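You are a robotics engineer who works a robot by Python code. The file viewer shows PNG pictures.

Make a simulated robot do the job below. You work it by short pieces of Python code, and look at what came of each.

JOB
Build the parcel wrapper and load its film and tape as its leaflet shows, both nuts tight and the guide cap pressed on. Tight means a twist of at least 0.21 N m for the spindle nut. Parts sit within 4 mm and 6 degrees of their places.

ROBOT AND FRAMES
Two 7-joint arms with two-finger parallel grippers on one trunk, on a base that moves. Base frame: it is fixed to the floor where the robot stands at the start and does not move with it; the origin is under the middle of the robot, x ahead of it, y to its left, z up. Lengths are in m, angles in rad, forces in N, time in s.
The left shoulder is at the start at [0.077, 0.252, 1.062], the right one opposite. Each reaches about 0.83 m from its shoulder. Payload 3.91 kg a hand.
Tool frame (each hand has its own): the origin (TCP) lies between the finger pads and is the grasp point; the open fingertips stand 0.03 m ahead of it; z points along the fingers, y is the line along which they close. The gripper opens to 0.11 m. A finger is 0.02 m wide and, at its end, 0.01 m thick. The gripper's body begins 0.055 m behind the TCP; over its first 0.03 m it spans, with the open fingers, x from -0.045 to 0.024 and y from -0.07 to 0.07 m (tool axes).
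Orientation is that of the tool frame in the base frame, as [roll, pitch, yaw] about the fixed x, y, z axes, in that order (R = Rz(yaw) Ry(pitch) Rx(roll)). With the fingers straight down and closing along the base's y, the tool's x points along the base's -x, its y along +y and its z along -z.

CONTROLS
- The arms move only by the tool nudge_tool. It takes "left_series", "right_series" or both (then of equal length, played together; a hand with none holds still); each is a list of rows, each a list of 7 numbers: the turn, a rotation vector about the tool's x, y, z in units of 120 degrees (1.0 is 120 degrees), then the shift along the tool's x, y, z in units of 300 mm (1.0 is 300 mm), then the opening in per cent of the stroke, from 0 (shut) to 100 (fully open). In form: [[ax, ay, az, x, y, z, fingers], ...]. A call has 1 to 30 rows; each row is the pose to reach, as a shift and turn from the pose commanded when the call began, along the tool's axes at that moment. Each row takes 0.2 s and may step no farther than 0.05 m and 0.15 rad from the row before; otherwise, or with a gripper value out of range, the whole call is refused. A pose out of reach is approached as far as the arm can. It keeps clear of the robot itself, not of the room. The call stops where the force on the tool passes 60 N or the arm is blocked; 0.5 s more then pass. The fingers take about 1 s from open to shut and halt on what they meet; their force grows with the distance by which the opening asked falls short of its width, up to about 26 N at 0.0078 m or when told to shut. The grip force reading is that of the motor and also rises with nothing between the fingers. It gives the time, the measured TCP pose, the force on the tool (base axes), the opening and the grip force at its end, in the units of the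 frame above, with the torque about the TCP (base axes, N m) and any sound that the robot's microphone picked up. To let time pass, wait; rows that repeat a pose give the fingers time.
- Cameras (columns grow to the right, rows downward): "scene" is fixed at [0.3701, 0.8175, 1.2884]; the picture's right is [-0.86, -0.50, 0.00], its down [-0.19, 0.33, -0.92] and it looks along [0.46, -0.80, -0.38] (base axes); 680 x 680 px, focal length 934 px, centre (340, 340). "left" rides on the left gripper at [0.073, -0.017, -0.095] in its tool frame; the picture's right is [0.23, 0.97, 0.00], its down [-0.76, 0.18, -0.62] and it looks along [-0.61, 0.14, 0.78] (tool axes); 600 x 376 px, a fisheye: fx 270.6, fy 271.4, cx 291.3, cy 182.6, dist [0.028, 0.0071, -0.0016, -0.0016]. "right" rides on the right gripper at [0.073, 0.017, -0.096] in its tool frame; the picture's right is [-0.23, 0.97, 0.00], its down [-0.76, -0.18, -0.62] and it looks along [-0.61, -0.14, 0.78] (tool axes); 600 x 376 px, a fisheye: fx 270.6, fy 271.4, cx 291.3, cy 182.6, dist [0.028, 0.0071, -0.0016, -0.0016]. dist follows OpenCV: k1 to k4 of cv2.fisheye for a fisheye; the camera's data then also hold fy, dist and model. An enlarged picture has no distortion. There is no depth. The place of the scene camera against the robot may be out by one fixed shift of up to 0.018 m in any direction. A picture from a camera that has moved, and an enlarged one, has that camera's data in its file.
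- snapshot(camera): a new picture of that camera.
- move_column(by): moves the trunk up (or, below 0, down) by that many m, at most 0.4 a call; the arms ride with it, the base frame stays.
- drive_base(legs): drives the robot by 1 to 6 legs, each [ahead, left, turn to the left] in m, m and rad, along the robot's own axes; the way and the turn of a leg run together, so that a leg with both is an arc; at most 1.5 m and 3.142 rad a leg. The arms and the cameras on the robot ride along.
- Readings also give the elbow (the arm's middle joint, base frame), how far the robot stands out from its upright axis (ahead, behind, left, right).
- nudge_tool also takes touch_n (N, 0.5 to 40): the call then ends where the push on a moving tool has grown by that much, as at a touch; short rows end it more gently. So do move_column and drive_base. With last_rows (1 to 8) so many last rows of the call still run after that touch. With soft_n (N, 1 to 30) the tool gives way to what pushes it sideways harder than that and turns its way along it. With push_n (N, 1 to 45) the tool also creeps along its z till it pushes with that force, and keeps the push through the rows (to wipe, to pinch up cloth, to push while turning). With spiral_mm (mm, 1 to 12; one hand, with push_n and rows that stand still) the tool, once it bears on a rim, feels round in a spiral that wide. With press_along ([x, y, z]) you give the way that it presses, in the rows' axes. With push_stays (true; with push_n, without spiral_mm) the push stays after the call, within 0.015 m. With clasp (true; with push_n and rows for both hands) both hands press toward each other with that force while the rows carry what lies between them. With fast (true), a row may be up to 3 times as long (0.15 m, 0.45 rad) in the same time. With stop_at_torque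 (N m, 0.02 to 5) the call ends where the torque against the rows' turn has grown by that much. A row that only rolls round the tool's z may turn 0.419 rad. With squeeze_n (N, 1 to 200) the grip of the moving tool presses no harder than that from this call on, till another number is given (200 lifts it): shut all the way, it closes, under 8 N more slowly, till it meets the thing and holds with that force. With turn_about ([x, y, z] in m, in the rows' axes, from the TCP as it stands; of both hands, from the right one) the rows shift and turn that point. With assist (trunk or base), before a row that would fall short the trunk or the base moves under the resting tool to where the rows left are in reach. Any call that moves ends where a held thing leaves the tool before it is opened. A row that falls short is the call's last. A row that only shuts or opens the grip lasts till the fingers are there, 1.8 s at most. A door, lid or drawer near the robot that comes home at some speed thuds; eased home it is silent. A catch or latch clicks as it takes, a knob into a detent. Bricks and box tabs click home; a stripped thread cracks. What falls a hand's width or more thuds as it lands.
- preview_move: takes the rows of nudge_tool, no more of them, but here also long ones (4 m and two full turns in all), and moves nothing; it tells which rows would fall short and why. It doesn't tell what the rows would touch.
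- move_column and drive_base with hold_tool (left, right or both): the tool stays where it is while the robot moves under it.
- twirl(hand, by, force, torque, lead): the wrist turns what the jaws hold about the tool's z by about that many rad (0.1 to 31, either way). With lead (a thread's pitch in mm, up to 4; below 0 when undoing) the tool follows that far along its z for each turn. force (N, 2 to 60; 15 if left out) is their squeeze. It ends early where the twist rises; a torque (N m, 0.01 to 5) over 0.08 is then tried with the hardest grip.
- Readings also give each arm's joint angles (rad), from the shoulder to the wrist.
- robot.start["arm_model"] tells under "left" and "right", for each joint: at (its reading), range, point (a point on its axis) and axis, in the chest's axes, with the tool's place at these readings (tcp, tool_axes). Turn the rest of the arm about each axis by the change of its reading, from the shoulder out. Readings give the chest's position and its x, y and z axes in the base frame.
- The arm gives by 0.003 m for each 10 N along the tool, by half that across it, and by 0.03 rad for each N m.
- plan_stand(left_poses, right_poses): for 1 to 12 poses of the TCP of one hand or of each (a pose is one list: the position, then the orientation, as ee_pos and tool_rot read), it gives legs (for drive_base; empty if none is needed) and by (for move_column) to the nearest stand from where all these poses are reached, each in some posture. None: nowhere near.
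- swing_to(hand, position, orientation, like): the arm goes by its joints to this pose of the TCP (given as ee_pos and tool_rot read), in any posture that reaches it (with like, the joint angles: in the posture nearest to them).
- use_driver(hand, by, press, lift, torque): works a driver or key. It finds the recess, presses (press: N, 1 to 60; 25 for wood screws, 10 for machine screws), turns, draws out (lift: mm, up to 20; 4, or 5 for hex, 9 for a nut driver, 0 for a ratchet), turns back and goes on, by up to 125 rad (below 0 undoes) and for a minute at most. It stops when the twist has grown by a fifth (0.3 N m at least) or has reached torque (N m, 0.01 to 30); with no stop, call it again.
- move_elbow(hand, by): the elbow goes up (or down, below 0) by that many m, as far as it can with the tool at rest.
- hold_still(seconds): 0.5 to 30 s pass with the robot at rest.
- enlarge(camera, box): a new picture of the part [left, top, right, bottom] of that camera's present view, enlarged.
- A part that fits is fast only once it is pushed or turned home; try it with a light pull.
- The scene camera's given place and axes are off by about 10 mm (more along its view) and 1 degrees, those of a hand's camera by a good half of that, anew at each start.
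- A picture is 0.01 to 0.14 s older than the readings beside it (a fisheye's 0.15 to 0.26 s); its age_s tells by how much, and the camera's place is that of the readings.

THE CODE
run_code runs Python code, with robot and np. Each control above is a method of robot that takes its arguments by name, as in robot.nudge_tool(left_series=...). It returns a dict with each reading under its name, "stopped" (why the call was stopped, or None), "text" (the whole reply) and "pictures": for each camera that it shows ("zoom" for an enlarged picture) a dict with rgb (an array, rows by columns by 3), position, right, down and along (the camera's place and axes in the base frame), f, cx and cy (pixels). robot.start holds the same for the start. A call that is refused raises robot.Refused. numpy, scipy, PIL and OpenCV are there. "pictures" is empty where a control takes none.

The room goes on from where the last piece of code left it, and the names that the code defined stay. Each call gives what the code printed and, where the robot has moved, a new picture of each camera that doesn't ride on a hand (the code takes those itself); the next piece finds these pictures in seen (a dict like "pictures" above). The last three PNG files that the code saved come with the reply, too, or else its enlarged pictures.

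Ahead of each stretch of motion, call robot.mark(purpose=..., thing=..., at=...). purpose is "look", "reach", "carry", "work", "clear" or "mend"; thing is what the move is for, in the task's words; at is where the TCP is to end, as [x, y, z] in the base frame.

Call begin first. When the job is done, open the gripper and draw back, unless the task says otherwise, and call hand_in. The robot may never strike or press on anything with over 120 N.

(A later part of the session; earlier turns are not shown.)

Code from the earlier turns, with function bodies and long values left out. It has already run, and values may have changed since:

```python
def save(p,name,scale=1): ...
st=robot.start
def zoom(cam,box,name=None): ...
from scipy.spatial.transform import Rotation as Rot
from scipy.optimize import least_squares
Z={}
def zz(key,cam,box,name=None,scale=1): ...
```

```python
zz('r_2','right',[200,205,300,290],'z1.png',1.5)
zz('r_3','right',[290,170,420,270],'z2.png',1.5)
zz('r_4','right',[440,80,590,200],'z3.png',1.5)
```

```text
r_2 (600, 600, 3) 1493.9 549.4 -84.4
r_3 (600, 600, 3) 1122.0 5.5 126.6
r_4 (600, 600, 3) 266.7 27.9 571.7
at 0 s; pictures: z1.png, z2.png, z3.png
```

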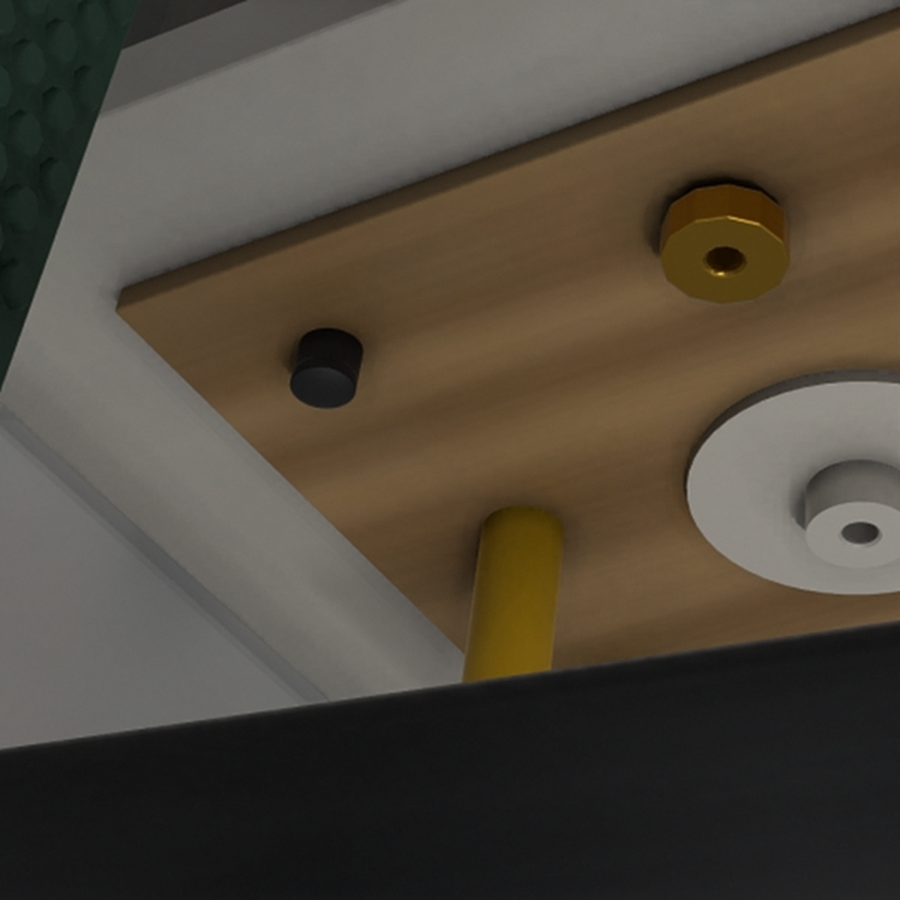

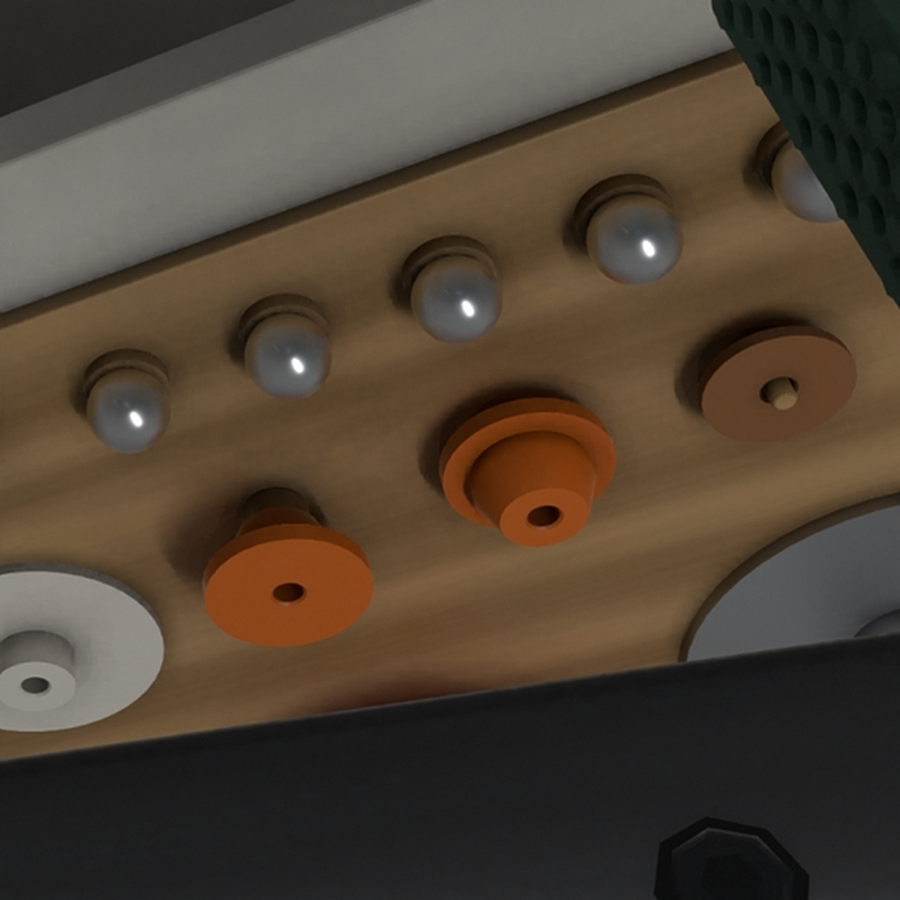

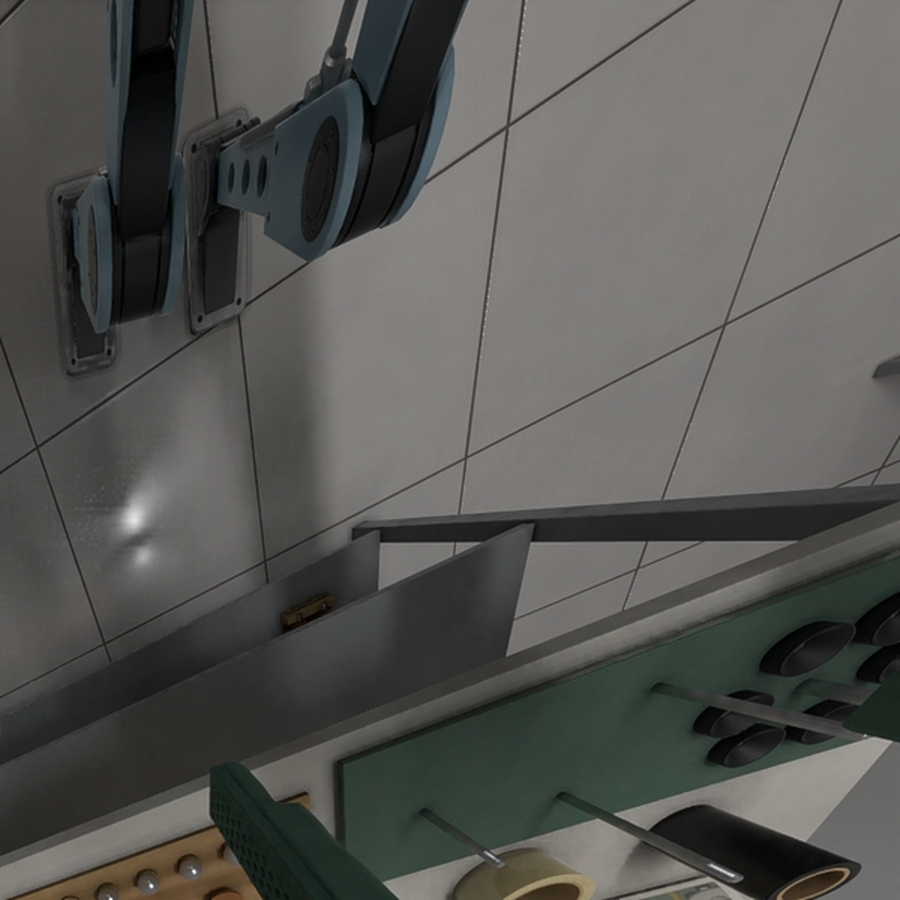

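```python
zz('l_3','left',[10,130,120,240],'z1.png',1.5)
zz('l_4','left',[160,115,260,215],'z2.png',1.5)
zz('s_rolls','scene',[150,440,390,680],'z3.png',1.5)
```

```text
l_3 (600, 600, 3) 669.2 1083.2 290.3
l_4 (600, 600, 3) 1436.1 767.1 403.7
s_rolls (680, 680, 3) 2646.7 538.3 -283.3
at 0 s; pictures: z1.png, z2.png, z3.png
```

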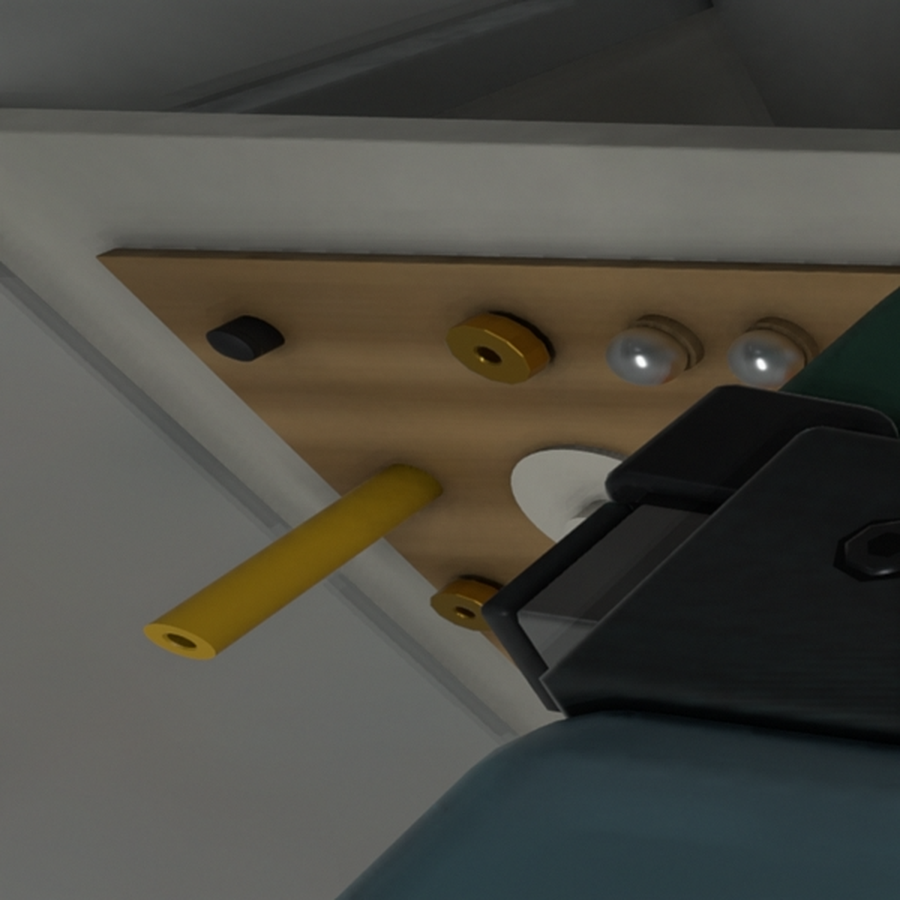

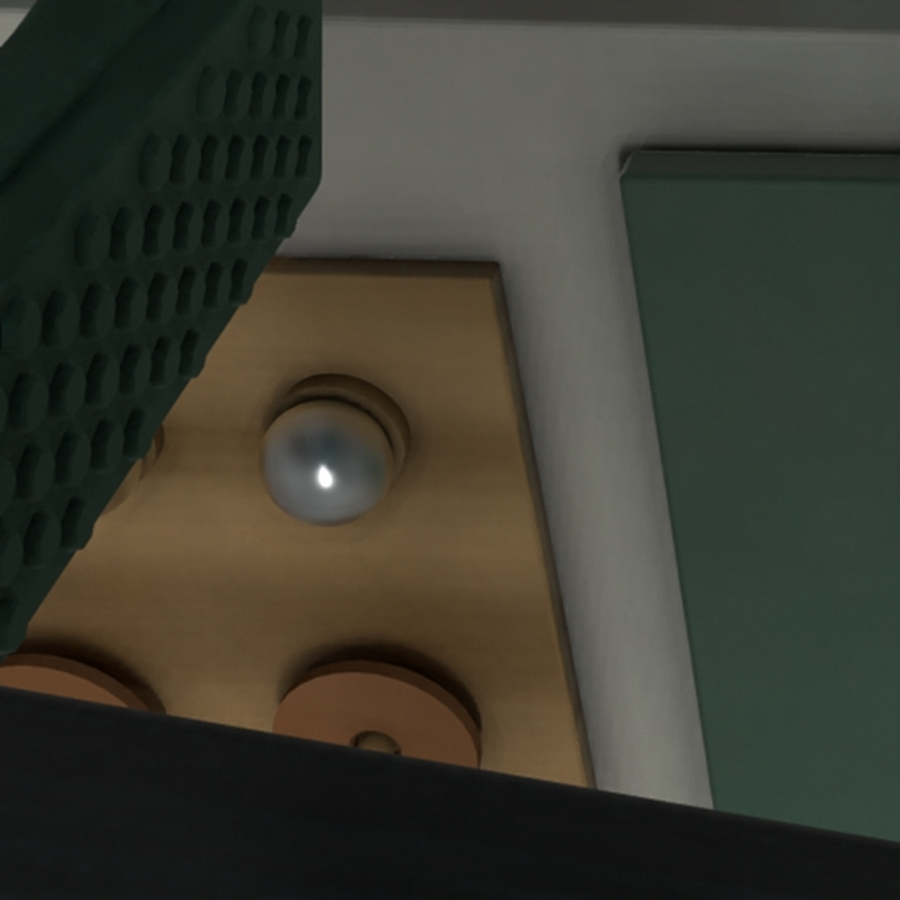

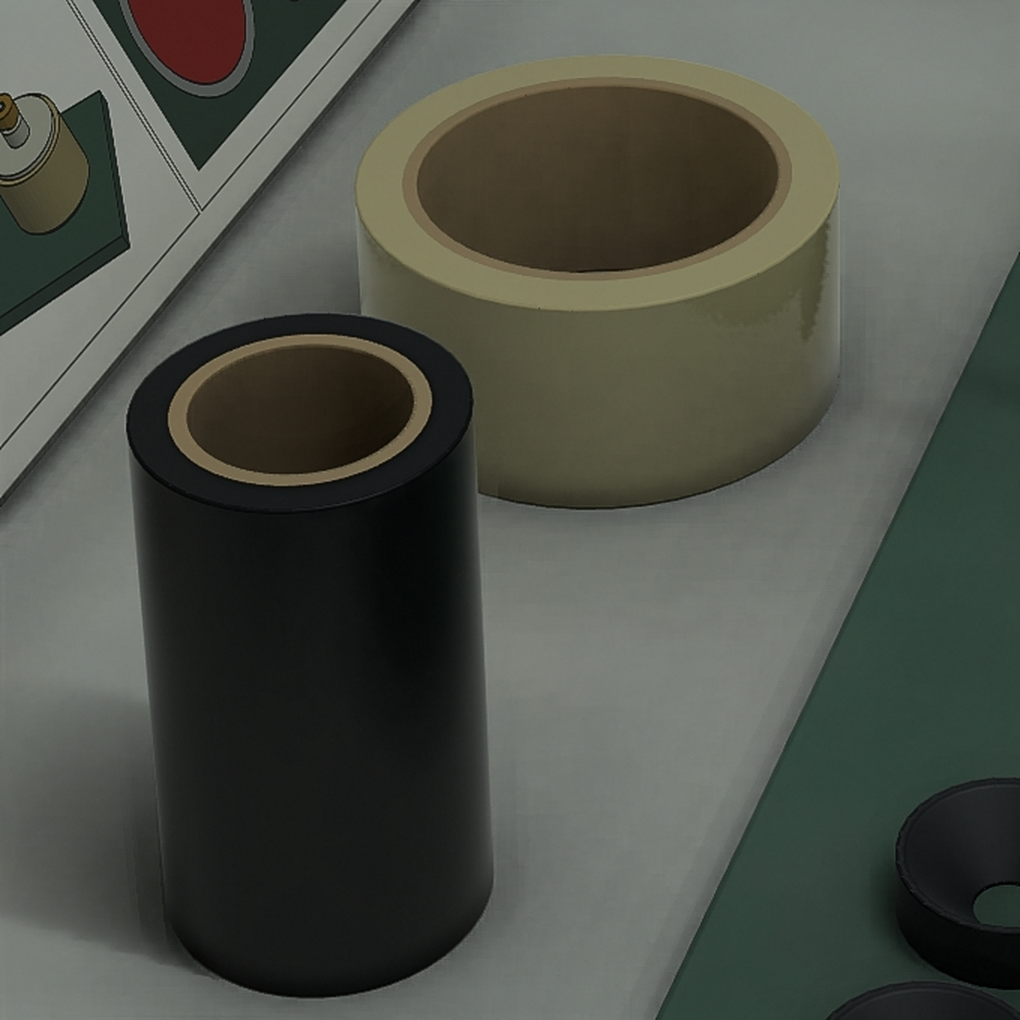

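```python
def camRT(p):
    R=np.array([p['right'],p['down'],p['along']],float).T
    U,_,Vt=np.linalg.svd(R); R=U@Vt
    return R,np.array(p['position'],float)
CAL={'scene':np.zeros(6),'left':np.zeros(6),'right':np.zeros(6)}
def camtrue(p,cal=None):
    cal=CAL if cal is None else cal
    R,t=camRT(p); d=cal[p['cam']]
    return R@Rot.from_rotvec(d[:3]).as_matrix(), t+R@d[3:]
def proj(p,X,cal=None):
    R,t=camtrue(p,cal); Xc=(np.atleast_2d(X)-t)@R
    if p.get('model')=='fisheye':
        r=np.hypot(Xc[:,0],Xc[:,1]); th=np.arctan2(r,Xc[:,2]); k=p['dist']
        td=th*(1+k[0]*th**2+k[1]*th**4+k[2]*th**6+k[3]*th**8)
        return np.c_[p['f']*td*Xc[:,0]/r+p['cx'],p['fy']*td*Xc[:,1]/r+p['cy']]
    return np.c_[p['f']*Xc[:,0]/Xc[:,2]+p['cx'],p['f']*Xc[:,1]/Xc[:,2]+p['cy']]
def ray(p,uv,cal=None):
    R,t=camtrue(p,cal)
    d=np.array([(uv[0]-p['cx'])/p['f'],(uv[1]-p['cy'])/p['f'],1.]); d/=np.linalg.norm(d)
    return t,R@d
def onz(p,uv,z):
    t,d=ray(p,uv); return t+d*(z-t[2])/d[2]
def tri(obs,cal=None):
    A=np.zeros((3,3));b=np.zeros(3)
    for p,uv in obs:
        t,d=ray(p,uv,cal); M=np.eye(3)-np.outer(d,d); A+=M;b+=M@t
    return np.linalg.solve(A,b)
O={
'b1':[('s_b1',459,532),('l_4',328,461)],
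'b3':[('s_b1',497,363),('r_3',635,238)],
'b4':[('s_b1',514,288),('r_3',457,298)],
'b5':[('s_b1',530,218),('r_3',288,356),('l_3',767,357)],
'b6':[('s_b1',544,153),('r_3',129,412),('l_3',647,355)],
'nutA':[('s_b2',527,426),('r_2',724,259),('l_3',488,354)],
'nutB':[('s_b2',91,263),('l_3',464,612)],
'yel':[('s_b2',320,65),('l_3',180,641)],
'cap':[('s_b2',550,322),('r_2',324,388),('l_3',231,344)],
'white':[('s_b2',208,373),('r_2',860,533),('r_3',35,685)],
'coneU':[('s_b1',278,82),('r_3',289,592)],
'coneL':[('s_b1',239,185),('r_3',544,516)],
'peg2':[('s_b1',193,346),('r_3',784,398)],
'bc1':[('s_plate1',560,211),('l_4',491,278)],
'bc2':[('s_b2',656,332),('r_2',117,309),('l_3',97,256)],
'pc1':[('s_plate1',635,251),('l_4',621,177),('r_4',343,764)],
'tapeB':[('s_plate1',310,319),('l_2',318,489),('r_4',425,812)],
'filmB':[('s_plate1',100,526),('l_2',699,591),('r_4',562,796)],
'tapeT':[('s_plate1',327,62),('r_4',502,864)],
'filmT':[('s_plate1',117,101),('r_4',739,878)],
'guideB':[('s_plate2',523,481),('r_4',657,688)],
'ctrT':[('s_plate2',272,558),('l_1',333,674)],
}
OB={k:[(Z[n],np.array([u,v])/(1 if n[0]=='s' else 1.5)) for n,u,v in o] for k,o in O.items()}
keys=list(OB)
X0=np.array([tri(OB[k]) for k in keys])
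def unpack(x):
    return {'scene':x[0:6],'left':x[6:12],'right':x[12:18]},x[18:].reshape(-1,3)
def res(x):
    cal,X=unpack(x); r=[]
    for k,P in zip(keys,X):
        for p,uv in OB[k]: r+=list((proj(p,P,cal)[0]-uv)/1.5)
    r+=list(cal['scene']/np.array([.012,.012,.012,.012,.012,.018]))
    for c in('left','right'): r+=list(cal[c]/np.array([.007]*3+[.004]*3))
    I=keys.index
    r+=[(X[I(a),2]-X[I('b1'),2])/.0002 for a in('b3','b4','b5','b6')]
    r+=[(X[I(a),2]-X[I('pc1'),2])/.0005 for a in('tapeB','filmB','guideB')]
    r+=[(X[I('bc1'),2]-X[I('bc2'),2])/.0003]
    r+=list((X[I('tapeB'),:2]-X[I('tapeT'),:2])/.0003)+list((X[I('filmB'),:2]-X[I('filmT'),:2])/.0003)
    return np.array(r)
s=least_squares(res,np.r_[np.zeros(18),X0.ravel()],x_scale=0.01)
cal,X=unpack(s.x); print(cal, np.sqrt(np.mean(s.fun**2)))
C=np.linalg.inv(s.jac.T@s.jac); sd=np.sqrt(np.diag(C))[18:].reshape(-1,3)
for k,a,b,e in zip(keys,X0,X,sd): print(k,a,b,e)
CAL.update({k:v.copy() for k,v in cal.items()}); P0=dict(zip(keys,X))
```

```text
{'scene': array([-0.0027,  0.0025,  0.0046, -0.0042,  0.0025,  0.017 ]), 'left': array([ 0.0052, -0.0013, -0.0142,  0.0002,  0.0051, -0.0008]), 'right': array([ 0.0085, -0.0008,  0.0037, -0.0016, -0.005 ,  0.0001])} 0.4923518843261541
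b1 [ 0.6221 -0.0722  0.8275] [ 0.6302 -0.0745  0.8213] [0.0047 0.0032 0.0055]
b3 [ 0.6497 -0.1722  0.8308] [ 0.6519 -0.1712  0.8213] [0.005  0.0035 0.0055]
b4 [ 0.6602 -0.2197  0.8315] [ 0.6626 -0.2195  0.8213] [0.0052 0.0038 0.0055]
b5 [ 0.6681 -0.2658  0.8284] [ 0.6734 -0.2681  0.8213] [0.0053 0.0041 0.0055]
b6 [ 0.6787 -0.3133  0.8291] [ 0.6845 -0.3167  0.8213] [0.0055 0.0046 0.0055]
nutA [ 0.692  -0.375   0.8312] [ 0.6984 -0.3797  0.8232] [0.0058 0.0053 0.0056]
nutB [ 0.8783 -0.4659  0.8239] [ 0.883  -0.4634  0.8231] [0.0082 0.0067 0.0057]
yel [ 0.799  -0.4668  0.9081] [ 0.804  -0.4641  0.9072] [0.0072 0.0065 0.0048]
cap [ 0.7146 -0.4787  0.8299] [ 0.7223 -0.486   0.8212] [0.0063 0.0067 0.0056]
white [ 0.8009 -0.3686  0.8374] [ 0.8035 -0.3717  0.8249] [0.007  0.0053 0.0056]
coneU [ 0.7499 -0.2795  0.8528] [ 0.7528 -0.281   0.842 ] [0.0062 0.0044 0.0053]
coneL [ 0.7329 -0.2037  0.8516] [ 0.7353 -0.2037  0.8417] [0.0059 0.0038 0.0053]
peg2 [ 0.7171 -0.1324  0.8353] [ 0.7191 -0.1313  0.8265] [0.0057 0.0035 0.0055]
bc1 [ 0.581  -0.0458  0.8151] [ 0.5889 -0.0482  0.8083] [0.0043 0.0032 0.0057]
bc2 [ 0.6895 -0.5227  0.8178] [ 0.6972 -0.5319  0.8083] [0.0062 0.0073 0.0058]
pc1 [ 0.5552 -0.0263  0.8191] [ 0.5583 -0.0251  0.8138] [0.004  0.0032 0.0056]
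tapeB [0.631  0.0651 0.8199] [0.6336 0.0669 0.8141] [0.0047 0.0038 0.0056]
filmB [0.6436 0.1941 0.818 ] [0.6445 0.1965 0.8139] [0.0049 0.0049 0.0056]
tapeT [0.6317 0.0639 0.9087] [0.6336 0.067  0.9019] [0.0047 0.0038 0.0048]
filmT [0.643  0.1927 0.9484] [0.6444 0.1965 0.9436] [0.0049 0.0049 0.0045]
guideB [0.5423 0.2157 0.8173] [0.5426 0.2189 0.8136] [0.004  0.005  0.0056]
ctrT [0.5677 0.339  0.8629] [0.5708 0.3411 0.8618] [0.0044 0.0064 0.0051]
at 0 s; pictures: none, as the robot has not moved
```

```python
from scipy.ndimage import map_coordinates, gaussian_filter
def circ(c,r,n=72,a0=0,a1=2*np.pi):
    a=np.linspace(a0,a1,n); return np.c_[c[0]+r*np.cos(a),c[1]+r*np.sin(a),np.full(n,c[2])]
def depth(p,X):
    R,t=camtrue(p); return ((np.array(X)-t)@R)[2]
def vert(p,uv,xy):
    t,d=ray(p,uv); s=((np.array(xy[:2])-t[:2])@d[:2])/(d[:2]@d[:2]); return t+s*d
def wid(p,ul,ur,z):
    a=onz(p,ul,z);b=onz(p,ur,z); return (a+b)/2,np.linalg.norm(a-b)
zb=0.8083; zp=0.8139; zt=0.802
p=Z['s_b4']; c,d=wid(p,(57,357),(624,359),zb+0.004); print('grey',c,d, 'hubtop',vert(p,(341,195),c), wid(p,(265,196),(417,196),vert(p,(341,195),c)[2]), 'hole',wid(p,(314,198),(368,198),0.856)[1],wid(p,(309,196),(373,196),0.856)[1])
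p=Z['s_b3']; c,d=wid(p,(232,484),(373,484),zb); print('red ped',c,d); top=vert(p,(305,357),c); print(top,wid(p,(72,357),(539,359),top[2]), vert(p,(305,383),c))
c,d=wid(p,(255,283),(543,285),zb+0.005); print('blue',c,d); top=vert(p,(403,136),c); print(top,wid(p,(357,136),(448,137),top[2]),vert(p,(402,232),c),wid(p,(281,260),(519,262),zb+0.014))
p=Z['s_rolls']; k=1.5
c,d=wid(p,np.array([163,893])/k,np.array([493,870])/k,zt); print('film',c,d); top=vert(p,np.array([300,408])/k,c); print(top,wid(p,np.array([127,424])/k,np.array([473,398])/k,top[2]),wid(p,np.array([187,417])/k,np.array([414,401])/k,top[2]))
for z in (0.848,0.85,0.852): print('tape',wid(p,np.array([356,188])/k,np.array([840,174])/k,z),wid(p,np.array([417,184])/k,np.array([779,173])/k,z))
p=Z['s_b1']
print('ball',wid(p,(406,532),(512,532),0.8213),'ring',wid(p,(400,572),(511,575),zb+.002))
print('washer1',wid(p,(57,480),(238,482),0.820),'washer2',wid(p,(106,364),(278,366),0.820),wid(p,(170,362),(214,362),0.820)[1])
print('w2 z',vert(p,(192,364),P0['peg2']),vert(p,(192,375),P0['peg2']))
print('coneL',wid(p,(191,184),(287,185),0.8417),vert(p,(235,247),P0['coneL']),wid(p,(139,247),(331,250),0.823),vert(p,(235,265),P0['coneL']),wid(p,(168,243),(304,245),0.823)[1])
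print('coneU',wid(p,(187,81),(370,84),0.842),vert(p,(278,101),P0['coneU']),wid(p,(260,82),(297,82),0.842)[1])
p=Z['s_b2']
print('nut',wid(p,(479,426),(574,428),0.8232),'cap',wid(p,(527,326),(574,327),0.820),'yel',wid(p,(288,64),(352,66),0.9072),wid(p,(306,65),(335,65),0.9072)[1])
print('white',wid(p,(71,403),(343,410),0.8115),wid(p,(166,372),(251,374),0.8249))
p=Z['s_plate2']
print('guide',vert(p,(553,156),P0['guideB']),wid(p,(511,480),(536,482),zp)[1],'ctr',wid(p,(250,566),(295,568),0.860)[1],'film',wid(p,(230,340),(254,341),zp)[1])
c,d=wid(p,(102,610),(146,611),zp);print('cup',c,d); top=vert(p,(125,576),c); print(top,wid(p,(55,578),(195,577),top[2]))
# leaflet
p=Z['s_rolls']; print('leaflet foot',onz(p,np.array([0,503])/k,zt),onz(p,np.array([420,0])/k,zt))
p=dict(robot.start['pictures']['scene']);p['cam']='scene'; S0=p
print('leaflet corners',onz(p,(265,424),zt),onz(p,(52,675),zt),'table far',onz(p,(262,258),zt),onz(p,(638,290),zt),onz(p,(618,660),zt))
print(robot.start['pictures'].keys())
```

```text
grey [ 0.8639 -0.0768  0.8123] 0.14843593909071706 hubtop [ 0.864  -0.0768  0.8586] (array([ 0.8636, -0.0762,  0.8586]), np.float64(0.03913708550937451)) hole 0.013972797992778724 0.016579063501349665
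red ped [ 0.9064 -0.2447  0.8083] 0.03927384674844032
[ 0.9064 -0.2447  0.846 ] (array([ 0.906, -0.244,  0.846]), np.float64(0.12845316980885274)) [ 0.9063 -0.2448  0.8384]
blue [ 0.9503 -0.3964  0.8133] 0.08896301343862739
[ 0.9503 -0.3964  0.8611] (array([ 0.9502, -0.3959,  0.8611]), np.float64(0.02771791985533666)) [ 0.9498 -0.3966  0.8303] (array([ 0.9483, -0.3926,  0.8223]), np.float64(0.07311573619939937))
film [0.7321 0.3683 0.802 ] 0.05749544480767243
[0.732  0.3682 0.9004] (array([0.7314, 0.3689, 0.9004]), np.float64(0.056910605146036054)) (array([0.7317, 0.3684, 0.9004]), np.float64(0.03736582933324989))
tape (array([0.7757, 0.2109, 0.848 ]), np.float64(0.10037702364589937)) (array([0.7763, 0.2101, 0.848 ]), np.float64(0.07515922104588953))
tape (array([0.7739, 0.2137, 0.85  ]), np.float64(0.0999119272077599)) (array([0.7745, 0.2129, 0.85  ]), np.float64(0.07481097117024961))
tape (array([0.7721, 0.2165, 0.852 ]), np.float64(0.09944683076962042)) (array([0.7726, 0.2157, 0.852 ]), np.float64(0.07446272129460982))
ball (array([ 0.6304, -0.0751,  0.8213]), np.float64(0.02489609320377738)) ring (array([ 0.6304, -0.0751,  0.8103]), np.float64(0.025921215188657986))
washer1 (array([ 0.7051, -0.0665,  0.82  ]), np.float64(0.04360208319322691)) washer2 (array([ 0.7202, -0.1342,  0.82  ]), np.float64(0.04387565775252179)) 0.01128161259595073
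w2 z [ 0.7191 -0.1313  0.8217] [ 0.719  -0.1314  0.8186]
coneL (array([ 0.7354, -0.2041,  0.8417]), np.float64(0.02571105649667794)) [ 0.7352 -0.2037  0.8236] (array([ 0.7353, -0.204 ,  0.823 ]), np.float64(0.051666482946819046)) [ 0.7349 -0.2038  0.8183] 0.036696335801943335
coneU (array([ 0.7527, -0.2808,  0.842 ]), np.float64(0.051846982834386254)) [ 0.7525 -0.2811  0.8363] 0.010552007946527895
nut (array([ 0.6984, -0.3789,  0.8232]), np.float64(0.029976971751038136)) cap (array([ 0.7222, -0.4859,  0.82  ]), np.float64(0.0159523866098089)) yel (array([ 0.8038, -0.4637,  0.9072]), np.float64(0.021500006222599944)) 0.009869723933039016
white (array([ 0.8047, -0.3758,  0.8115]), np.float64(0.08963473620918873)) (array([ 0.8034, -0.3717,  0.8249]), np.float64(0.027829705231955243))
guide [0.5429 0.219  0.9244] 0.007266845215188259 ctr 0.011366481812322712 film 0.007709044480933593
cup [0.6195 0.3273 0.8139] 0.012091148642535297
[0.6195 0.3272 0.8258] (array([0.6192, 0.3278, 0.8258]), np.float64(0.038232636918135686))
leaflet foot [0.8556 0.3111 0.802 ] [0.9033 0.0967 0.802 ]
leaflet corners [0.9089 0.058  0.802 ] [0.8242 0.454  0.802 ] table far [ 1.2538 -0.4411  0.802 ] [ 0.6603 -0.5885  0.802 ] [0.4762 0.2378 0.802 ]
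dict_keys(['scene', 'right', 'left'])
at 0 s; pictures: none, as the robot has not moved
```

```python
zz('l_legs','left',[0,0,600,376],'z1.png',1.6)
zz('r_legs','right',[0,0,600,376],'z2.png',1.6)
zz('l_legs2','left',[100,0,600,60],'z3.png',1.6)
```

```text
l_legs (600, 600, 3) 139.9 299.8 299.8
r_legs (600, 600, 3) 139.9 299.8 299.8
l_legs2 (600, 600, 3) 190.2 192.0 407.7
at 0 s; pictures: z1.png, z2.png, z3.png
```

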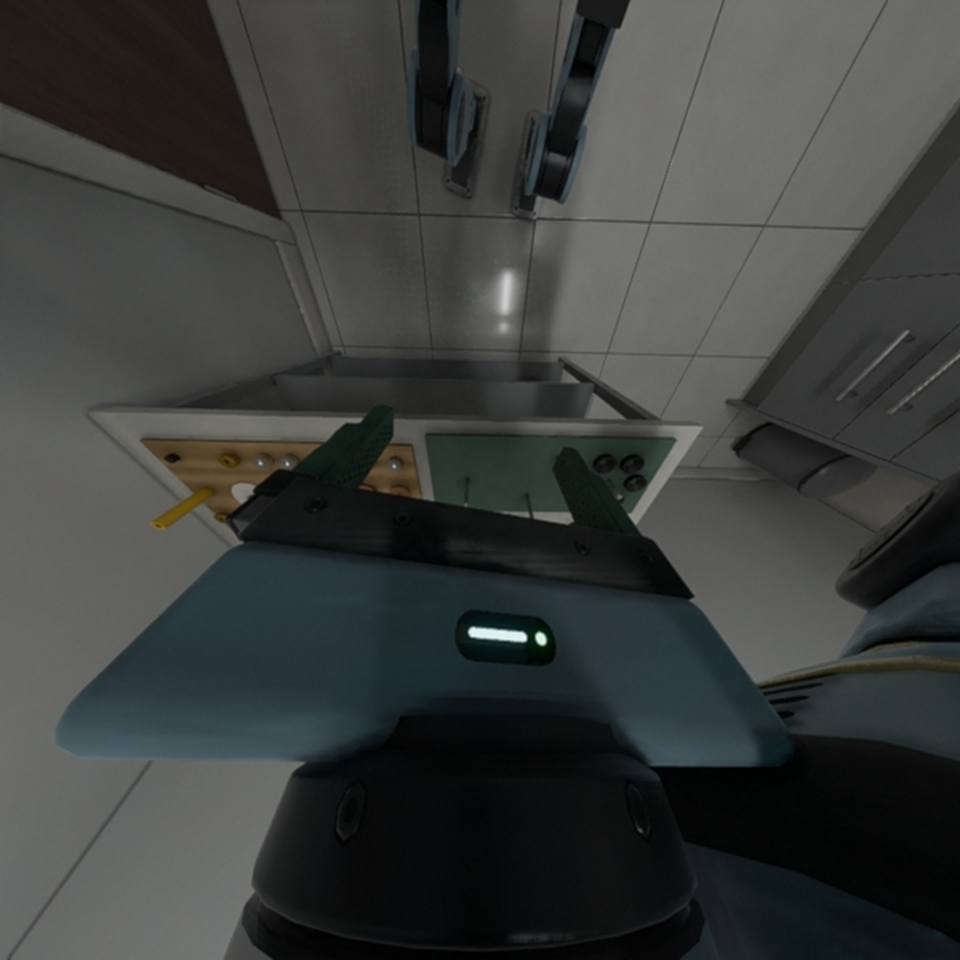

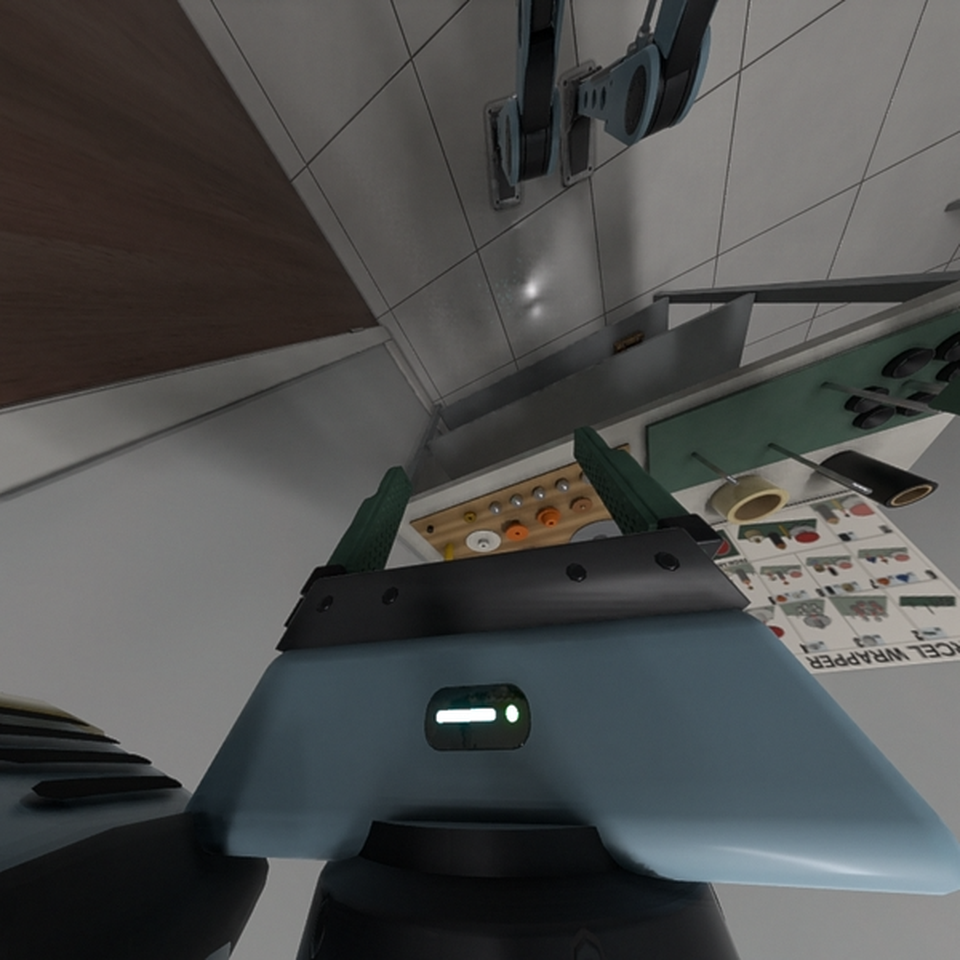

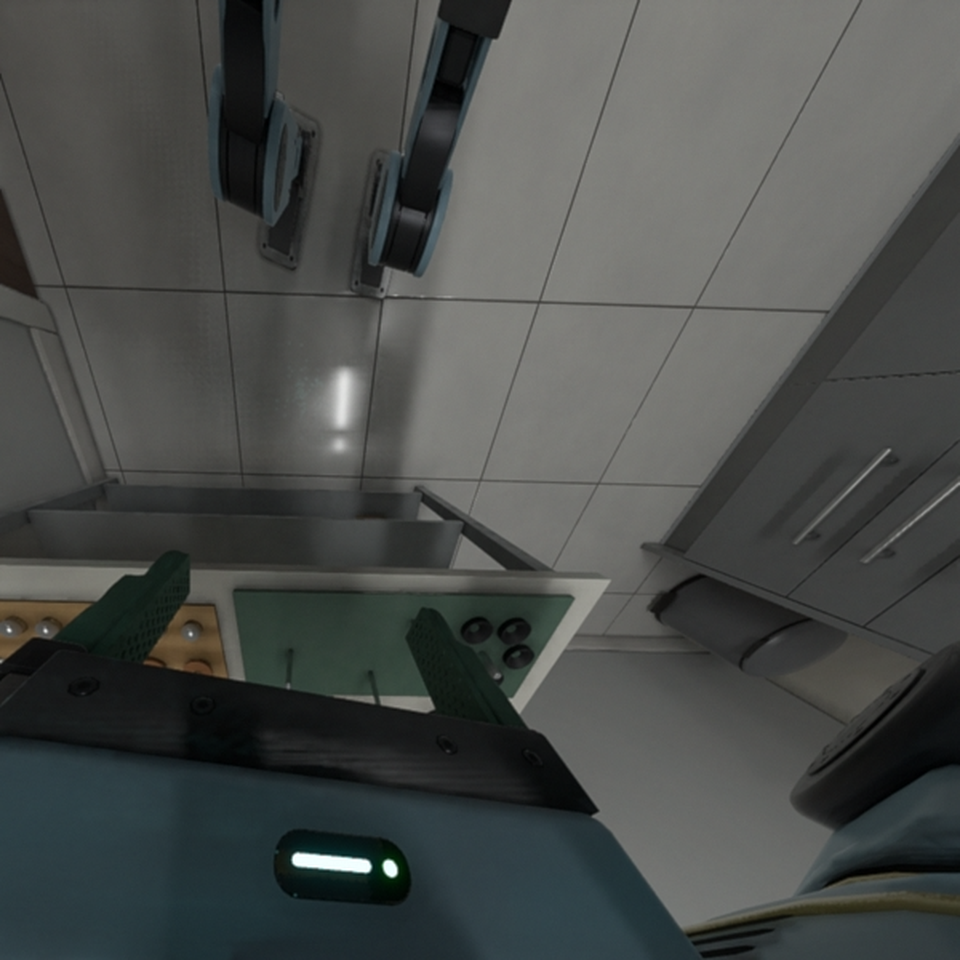

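```python
TH=np.arctan2(P0['bc2'][0]-P0['bc1'][0],-(P0['bc2'][1]-P0['bc1'][1])); print('table heading',TH)
U=np.array([-np.sin(TH),np.cos(TH),0]);V=np.array([np.cos(TH),np.sin(TH),0])
def uv(P): P=np.array(P,float); return np.array([P[:2]@U[:2],P[:2]@V[:2]]+([P[2]] if len(P)>2 else []))
def xy(u,v,z=0): return u*U+v*V+np.array([0,0,z])
pl=Z['l_legs2'];pr=Z['r_4'];pr2=Z['r_legs'];pl2=Z['l_legs']
print('L knee',tri([(pl,np.array([400,273])/1.6),(pr,np.array([338,247])/1.5)]),'R knee',tri([(pl,np.array([245,212])/1.6),(pr,np.array([140,320])/1.5)]))
print('toes',onz(pl,np.array([368,296])/1.6,0.02),onz(pl,np.array([280,266])/1.6,0.02))
for q in [(108,470),(75,380),(55,335)]: print('wall floor',uv(onz(pl,np.array(q)/1.6,0)))
for q in [(440,400),(410,360),(390,320),(300,175)]: print('wall floor r',uv(onz(pr2,np.array(q)/1.6,0)))
print('table legs',uv(onz(pl,np.array([418,487])/1.6,0)),uv(onz(pl,np.array([115,480])/1.6,0)))
print('table edge',uv(onz(pl,np.array([610,581])/1.6,zt)),uv(onz(pl2,np.array([88,412])/1.6,zt)))
for q in [(262,258),(638,290),(450,272),(450,262)]: print(uv(onz(S0,q,zt)))
print('back wall',[uv(onz(S0,q,zt)) for q in [(262,258),(200,300)]])
print('cabinet',uv(onz(pl,np.array([830,312])/1.6,0)))
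for k in P0: print(k,uv(P0[k]))
# leaflet top corner: ray
for v in (0.98,1.0,1.02,1.04,1.06):
    t,d=ray(S0,(125,179)); s=(v-t@V)/(d@V); print(uv(t+s*d))
print(uv(onz(S0,(265,424),zt)),uv(onz(S0,(52,675),zt)))
```

```text
table heading 0.22024655047976407
L knee [0.1445 0.1286 0.3682] R knee [ 0.1643 -0.1166  0.4469]
toes [0.1043 0.1101 0.02  ] [ 0.109  -0.1121  0.02  ]
wall floor [-0.7246  0.5206  0.    ]
wall floor [-0.7333  0.2964  0.    ]
wall floor [-0.7463  0.206   0.    ]
wall floor r [-0.6901  0.5249  0.    ]
wall floor r [-0.7169  0.3051  0.    ]
wall floor r [-0.7006  0.1434 -0.    ]
wall floor r [-0.7105 -0.2838  0.    ]
table legs [0.3189 0.549  0.    ] [-0.7121  0.5498  0.    ]
table edge [0.3356 0.5183 0.802 ] [-0.7217  0.5162  0.802 ]
[-0.7044  1.1271  0.802 ]
[-0.7186  0.5157  0.802 ]
[-0.7219  0.8075  0.802 ]
[-0.7741  0.8178  0.802 ]
back wall [array([-0.7044,  1.1271,  0.802 ]), array([-0.4842,  1.1387,  0.802 ])]
cabinet [1.2744 0.1283 0.    ]
b1 [-0.2104  0.5987  0.8213]
b3 [-0.3095  0.5987  0.8213]
b4 [-0.359   0.5986  0.8213]
b5 [-0.4087  0.5986  0.8213]
b6 [-0.4586  0.5988  0.8213]
nutA [-0.5231  0.5986  0.8232]
nutB [-0.6451  0.7604  0.8231]
yel [-0.6286  0.6831  0.9072]
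cap [-0.6321  0.5987  0.8212]
white [-0.5383  0.7029  0.8249]
coneU [-0.4386  0.6732  0.842 ]
coneL [-0.3594  0.673   0.8417]
peg2 [-0.2853  0.673   0.8265]
bc1 [-0.1757  0.5641  0.8083]
bc2 [-0.6714  0.5641  0.8083]
pc1 [-0.1465  0.5393  0.8138]
tapeB [-0.0731  0.6329  0.8141]
filmB [0.0509 0.6718 0.8139]
tapeT [-0.0731  0.6329  0.9019]
filmT [0.051  0.6718 0.9436]
guideB [0.0951 0.5774 0.8136]
ctrT [0.2081 0.6315 0.8618]
[-0.031   0.98    1.0927]
[-0.065   1.      1.0841]
[-0.0991  1.02    1.0754]
[-0.1331  1.04    1.0667]
[-0.1672  1.06    1.0581]
[-0.142   0.8996  0.802 ] [0.263  0.9035 0.802 ]
at 0 s; pictures: none, as the robot has not moved
```

```python
AM=robot.start['arm_model']
def fk(hand,q,chestR,chestP,allpts=False):
    m=AM[hand]; R=np.eye(3); t=np.zeros(3); pts=[];axs=[]
    for i in range(7):
        a=np.array(m['axis'][i]); a=a/np.linalg.norm(a); p=np.array(m['point'][i])
        pts.append(chestR@(R@p+t)+chestP); axs.append(chestR@R@a)
        Ri=Rot.from_rotvec(a*(q[i]-m['at'][i])).as_matrix()
        t=R@(p-Ri@p)+t; R=R@Ri
    T=np.array(m['tool_axes']).T
    P=chestR@(R@np.array(m['tcp'])+t)+chestP; Rt=chestR@R@T
    return (P,Rt,np.array(pts),np.array(axs)) if allpts else (P,Rt)
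cR=np.array(st['chest axes']).T; cP=np.array(st['chest position'])
for h in('left','right'):
    P,Rt,pts,axs=fk(h,st[h+'_joint angles'],cR,cP,True); print(P,Rt.round(3).tolist()); print(pts)
def Rz(a): return Rot.from_euler('z',a).as_matrix()
RDOWN=np.diag([-1.,1,-1])
def tool(yaw=0,tilt=0,roll=0):
    # yaw about vertical from the table's heading; tilt>0: fingers point away from the camera side
    return Rz(TH+np.radians(yaw))@RDOWN@Rot.from_euler('y',-np.radians(tilt)).as_matrix()@Rot.from_euler('x',np.radians(roll)).as_matrix()
print(tool(0,40)[:,2])
def ik(hand,P,R,chestR,chestP,q0=None,margin=0.05):
    m=AM[hand]; rg=np.array(m['range']); lo=rg[:,0]+margin; hi=rg[:,1]-margin
    q0=np.clip(np.array(m['at'] if q0 is None else q0,float),lo+1e-3,hi-1e-3)
    def f(q):
        p,r=fk(hand,q,chestR,chestP); return np.r_[(p-P)*100,Rot.from_matrix(r@R.T).as_rotvec()*20,(q-q0)*0.02]
    s=least_squares(f,q0,bounds=(lo,hi),max_nfev=60)
    p,r,pts,_=fk(hand,s.x,chestR,chestP,True)
    return s.x,np.linalg.norm(p-P),np.linalg.norm(Rot.from_matrix(r@R.T).as_rotvec()),pts
def chest_at(u0,v0,dh=0):
    R=Rz(TH+dh); return R@cR, R@cP+xy(u0,v0)
def pose6(P,R): return list(map(float,np.r_[P,Rot.from_matrix(R).as_euler('xyz')]))
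tests={'b1':(-.21,.6,.846,0,0),'b6':(-.459,.6,.846,0,0),'cupfar':(.255,.65,.86,45,0),'cupfar0':(.255,.65,.86,0,0),'grey':(-.263,.826,.865,0,0),'ctr':(.208,.6315,.95,45,0),'blue':(-.594,.841,.865,-20,0),'blueT':(-.594,.841,.865,-20,25),'nutB':(-.645,.76,.845,-45,0),'cap':(-.632,.6,.84,-60,0),'yel':(-.629,.683,.91,-60,0),'guide':(.095,.577,1.03,0,0),'film':(.051,.672,.97,0,0),'tape':(-.073,.633,.93,0,0)}
for u0,v0 in [(0.03,0.22),(0.03,0.28),(-0.03,0.28)]:
    R_,P_=chest_at(u0,v0); print('stand',u0,v0)
    for k,(u,v,z,yw,tl) in tests.items():
        q,e,er,pts=ik('right',xy(u,v,z),tool(yw,tl),R_,P_); print('  ',k,round(e,3),round(er,3),q.round(2),uv(pts[3]).round(2))
```

```text
[0.4299 0.0454 1.0698] [[-1.0, -0.002, -0.0], [-0.002, 1.0, 0.001], [0.0, 0.001, -1.0]]
[[0.0769 0.1814 1.0628]
 [0.0769 0.2514 1.0628]
 [0.1716 0.2798 1.0766]
 [0.3985 0.3199 1.1225]
 [0.4283 0.2343 1.171 ]
 [0.43   0.0453 1.2597]
 [0.4299 0.0454 1.2048]]
[ 0.4083 -0.2866  1.0796] [[-1.0, -0.002, 0.0], [-0.002, 1.0, -0.001], [-0.0, -0.001, -1.0]]
[[ 0.0769 -0.1826  1.0628]
 [ 0.0769 -0.2526  1.0628]
 [ 0.1274 -0.3375  1.0775]
 [ 0.2656 -0.5206  1.1279]
 [ 0.3266 -0.4569  1.1808]
 [ 0.4083 -0.2864  1.2697]
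 [ 0.4083 -0.2865  1.2146]]
[ 0.6273  0.1404 -0.766 ]
stand 0.03 0.22
   b1 0.0 0.0 [ 1.99  1.05 -1.51  2.34  1.48 -1.58  1.29] [-0.5   0.49  1.04]
   b6 0.0 0.0 [ 2.07  1.63 -1.6   2.05  1.53 -1.49  0.42] [-0.56  0.31  1.06]
   cupfar 0.016 0.075 [ 2.1  -0.35 -1.57  1.17  1.53 -1.49  0.73] [-0.08  0.6   1.05]
   cupfar0 0.016 0.075 [ 2.1  -0.35 -1.57  1.17  1.53 -1.49  1.52] [-0.08  0.6   1.05]
   grey 0.0 0.0 [ 2.08  0.74 -1.52  1.39  1.53 -1.59  0.65] [-0.42  0.56  1.05]
   ctr 0.0 0.0 [ 2.33 -0.29 -1.54  1.27  1.76 -1.6   0.78] [-0.1   0.6   1.12]
   blue 0.008 0.04 [ 2.1   0.69 -1.39  0.19  1.41 -1.53 -0.15] [-0.41  0.57  1.06]
   blueT 0.0 0.0 [ 2.02  1.14 -1.47  1.07  1.41 -1.12  0.3 ] [-0.51  0.46  1.05]
   nutB 0.0 0.0 [ 2.06  1.04 -1.54  0.63  1.58 -1.52  0.37] [-0.49  0.49  1.05]
   cap 0.0 0.0 [ 2.07  1.64 -1.61  1.5   1.58 -1.47  0.9 ] [-0.56  0.3   1.06]
   yel 0.0 0.0 [ 2.16  1.38 -1.48  1.2   1.53 -1.68  0.86] [-0.54  0.39  1.07]
   guide 0.0 0.0 [ 2.47  0.05 -1.41  1.77  1.94 -1.67  1.77] [-0.21  0.61  1.18]
   film 0.0 0.0 [ 2.28  0.17 -1.45  1.67  1.73 -1.7   1.52] [-0.25  0.63  1.12]
   tape 0.0 0.0 [ 2.18  0.57 -1.44  2.1   1.68 -1.69  1.54] [-0.38  0.59  1.08]
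stand 0.03 0.28
   b1 0.014 0.064 [ 1.36  0.95 -0.83  2.46  1.42 -1.96  1.33] [-0.48  0.52  0.93]
   b6 0.0 0.0 [ 2.11  1.81 -1.65  2.22  1.52 -1.49  0.41] [-0.55  0.31  1.06]
   cupfar 0.014 0.066 [ 2.09 -0.35 -1.57  1.34  1.52 -1.51  0.91] [-0.08  0.66  1.05]
   cupfar0 0.014 0.066 [ 2.09 -0.35 -1.57  1.34  1.52 -1.51  1.69] [-0.08  0.66  1.05]
   grey 0.0 0.0 [ 2.07  0.89 -1.5   1.69  1.53 -1.59  0.8 ] [-0.46  0.59  1.05]
   ctr 0.0 0.0 [ 2.32 -0.29 -1.5   1.46  1.75 -1.61  0.98] [-0.1   0.66  1.12]
   blue 0.0 0.0 [ 2.08  1.05 -1.49  0.83  1.53 -1.58  0.13] [-0.5   0.55  1.05]
   blueT 0.0 0.0 [ 2.03  1.35 -1.52  1.37  1.39 -1.11  0.41] [-0.54  0.46  1.05]
   nutB 0.0 0.0 [ 2.04  1.31 -1.54  1.05  1.58 -1.51  0.52] [-0.54  0.47  1.05]
   cap 0.0 0.0 [ 2.12  1.82 -1.66  1.66  1.57 -1.47  0.88] [-0.55  0.3   1.06]
   yel 0.0 0.0 [ 2.16  1.58 -1.49  1.43  1.56 -1.68  0.9 ] [-0.56  0.39  1.07]
   guide 0.0 0.0 [ 2.52  0.02 -1.38  1.92  2.   -1.62  1.95] [-0.2   0.66  1.19]
   film 0.0 0.0 [ 2.3   0.19 -1.44  1.87  1.78 -1.68  1.71] [-0.26  0.68  1.12]
   tape 0.0 0.0 [ 2.19  0.58 -1.42  2.29  1.73 -1.67  1.73] [-0.38  0.65  1.08]
stand -0.03 0.28
   b1 0.008 0.039 [ 1.53  0.76 -1.05  2.46  1.39 -1.96  1.56] [-0.49  0.58  0.93]
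   b6 0.0 0.0 [ 2.09  1.72 -1.63  2.36  1.5  -1.49  0.63] [-0.62  0.34  1.06]
   cupfar 0.046 0.214 [ 2.08 -0.35 -1.57  1.34  1.49 -1.36  0.91] [-0.14  0.66  1.05]
   cupfar0 0.046 0.214 [ 2.08 -0.35 -1.57  1.34  1.49 -1.37  1.69] [-0.14  0.66  1.05]
   grey 0.0 0.0 [ 2.07  0.76 -1.51  1.69  1.53 -1.6   0.93] [-0.49  0.62  1.05]
   ctr 0.021 0.099 [ 2.4  -0.35 -1.57  1.37  1.83 -1.43  0.93] [-0.14  0.65  1.14]
   blue 0.0 0.0 [ 2.08  1.1  -1.51  1.11  1.54 -1.57  0.36] [-0.57  0.53  1.06]
   blueT 0.0 0.0 [ 2.04  1.35 -1.53  1.56  1.3  -1.15  0.62] [-0.6   0.46  1.05]
   nutB 0.0 0.0 [ 2.04  1.36 -1.54  1.32  1.57 -1.51  0.74] [-0.6   0.45  1.05]
   cap 0.0 0.0 [ 2.13  1.85 -1.67  1.88  1.54 -1.48  1.08] [-0.61  0.29  1.06]
   yel 0.0 0.0 [ 2.16  1.6  -1.49  1.66  1.58 -1.68  1.1 ] [-0.62  0.38  1.07]
   guide 0.0 0.0 [ 2.53 -0.15 -1.39  1.72  1.97 -1.63  1.92] [-0.2   0.65  1.19]
   film 0.0 0.0 [ 2.32  0.01 -1.46  1.69  1.77 -1.66  1.71] [-0.26  0.68  1.13]
   tape 0.0 0.0 [ 2.21  0.38 -1.45  2.17  1.71 -1.66  1.81] [-0.38  0.68  1.09]
at 0 s; pictures: none, as the robot has not moved
```

```python
LAST={}
def upd(r,show=True,hands=('left','right')):
    for k,v in r.items():
        if k not in('pictures','text'): LAST[k]=v
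    if show:
        print('t',r.get('time_s'),'stopped:',r.get('stopped'))
        for h in hands:
            P,R=pose(h)
            print(' ',h,'uvz',uv(P),'ytr',ytr(R).round(2),'F',fuv(h).round(1),'M',LAST.get(h+'_moment'),'w',LAST[h+'_width'],'grip',LAST[h+'_finger_force'],'q',np.round(LAST[h+'_joint angles'],2),'elb',uv(LAST[h+'_elbow']).round(2))
        known=('time_s','left_','right_','trunk travel','robot x','stands out','chest ')
        ex=[l for l in r['text'].split('\n') if not l.startswith(known)]
        if ex: print('  >>',' | '.join(ex))
    return r
def pose(h): return np.array(LAST[h+'_ee_pos'],float),Rot.from_euler('xyz',LAST[h+'_tool_rot']).as_matrix()
def fuv(h): return uv(LAST[h+'_ft_force'])
def ytr(R):
    M=RDOWN@Rz(-TH)@R   # = Rz(-yaw) Ry(-tilt) Rx(roll)
    e=Rot.from_matrix(M).as_euler('ZYX',degrees=True); return np.array([-e[0],-e[1],e[2]])
upd(st)
def leg_to(u,v,dh,cur):
    d=xy(u,v)[:2]-np.array(cur[:2]); th=TH+dh-cur[2]
    d=Rz(-cur[2]-th/2)[:2,:2]@d/(np.sinc(th/2/np.pi))
    return [float(d[0]),float(d[1]),float(th)]
lg=leg_to(0.10,0.21,0,[0,0,0]); print(lg)
end=xy(0.10-0.286,0.21+0.408,1.077)
robot.mark(purpose='reach',thing='steel balls',at=list(map(float,end)))
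r=upd(robot.drive_base(legs=[lg])); print(r['text']); print(r['pictures'].keys())
```

```text
t 0.0 stopped: None
  left uvz [-0.0491  0.4294  1.0697] ytr [-12.59  -0.     0.03] F [ 0.4 -0.5 -0.1] M [0.02, 0.01, 0.01] w 0.1101 grip 0.0 q [ 2.28  0.29 -1.13  1.76  1.82 -2.01  1.56] elb [0.23 0.46 1.12]
  right uvz [-0.3681  0.3357  1.0772] ytr [-12.65   0.06   0.03] F [0.5 0.1 0.3] M [-0.02, 0.02, -0.01] w 0.1101 grip 0.0 q [ 2.42  1.02 -1.23  2.02  1.99 -2.01  1.12] elb [-0.57  0.15  1.13]
[0.19813808586527704, 0.12272132274764441, 0.22024655047976407]
t 2.1 stopped: None
  left uvz [0.146  0.6404 1.0705] ytr [ 0.31  0.06 -0.15] F [-0.3  0.   0.2] M [-0.01, 0.01, -0.01] w 0.1101 grip 0.0 q [ 2.28  0.29 -1.13  1.76  1.82 -2.01  1.56] elb [0.42 0.61 1.12]
  right uvz [-0.1861  0.6207  1.0775] ytr [ 0.25  0.06 -0.03] F [-0.3  0.9  0.9] M [0.0, 0.02, 0.04] w 0.1101 grip 0.0 q [ 2.42  1.02 -1.23  2.02  1.99 -2.01  1.12] elb [-0.42  0.48  1.13]
time_s: 2.1
left_ee_pos: [0.593, 0.2824, 1.0705]
left_tool_rot: [3.139, 0.001, -2.916]
left_ft_force: [0.1, -0.3, 0.2]
left_moment: [-0.01, 0.01, -0.01]
left_width: 0.1101
left_finger_force: 0.0
left_joint angles: [2.278, 0.288, -1.129, 1.763, 1.82, -2.011, 1.564]
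left_elbow: [0.5013, 0.5434, 1.1215]
right_ee_pos: [0.6464, -0.046, 1.0775]
right_tool_rot: [3.141, 0.001, -2.917]
right_ft_force: [0.9, -0.1, 0.9]
right_moment: [0.0, 0.02, 0.04]
right_width: 0.1101
right_finger_force: 0.0
right_joint angles: [2.416, 1.016, -1.232, 2.019, 1.988, -2.011, 1.122]
right_elbow: [0.5593, -0.3062, 1.1276]
trunk travel left (down, up): [-0.325, 0.189]
robot x, y, heading: [0.1826, 0.1435, 0.225]
stands out: [0.487, 0.311, 0.388, 0.593]
chest position: [0.2425, 0.1544, 1.0733]
chest axes: [[0.8242, 0.1882, -0.5341], [-0.2228, 0.9749, -0.0003], [0.5206, 0.1192, 0.8454]]
dict_keys([])
at 2 s; pictures: scene
```

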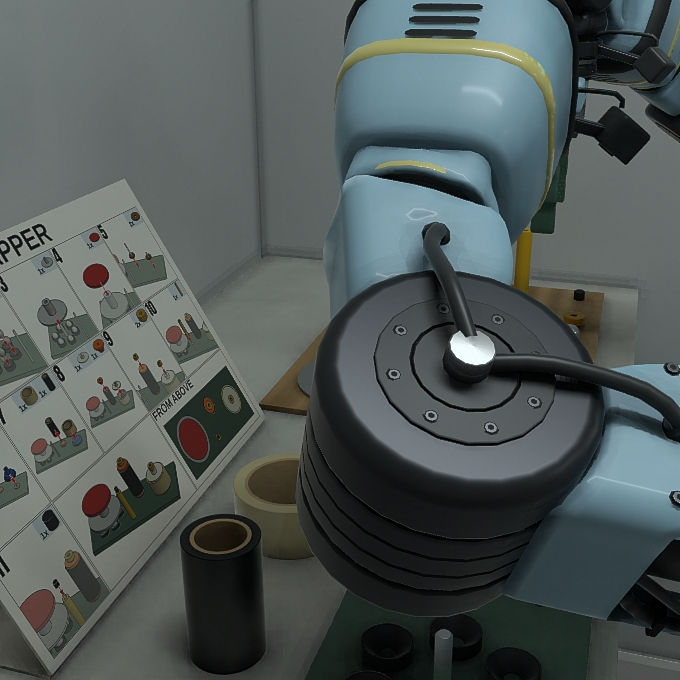

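```python
def snap(cam,name=None,scale=2,flip=False):
    r=robot.snapshot(camera=cam); p=r['pictures'][cam]; p['cam']=cam
    if name: save(p,name,scale)
    return p
L1=snap('left','z1.png'); R1=snap('right','z2.png')
```

```text
at 2 s; pictures: z1.png, z2.png
```

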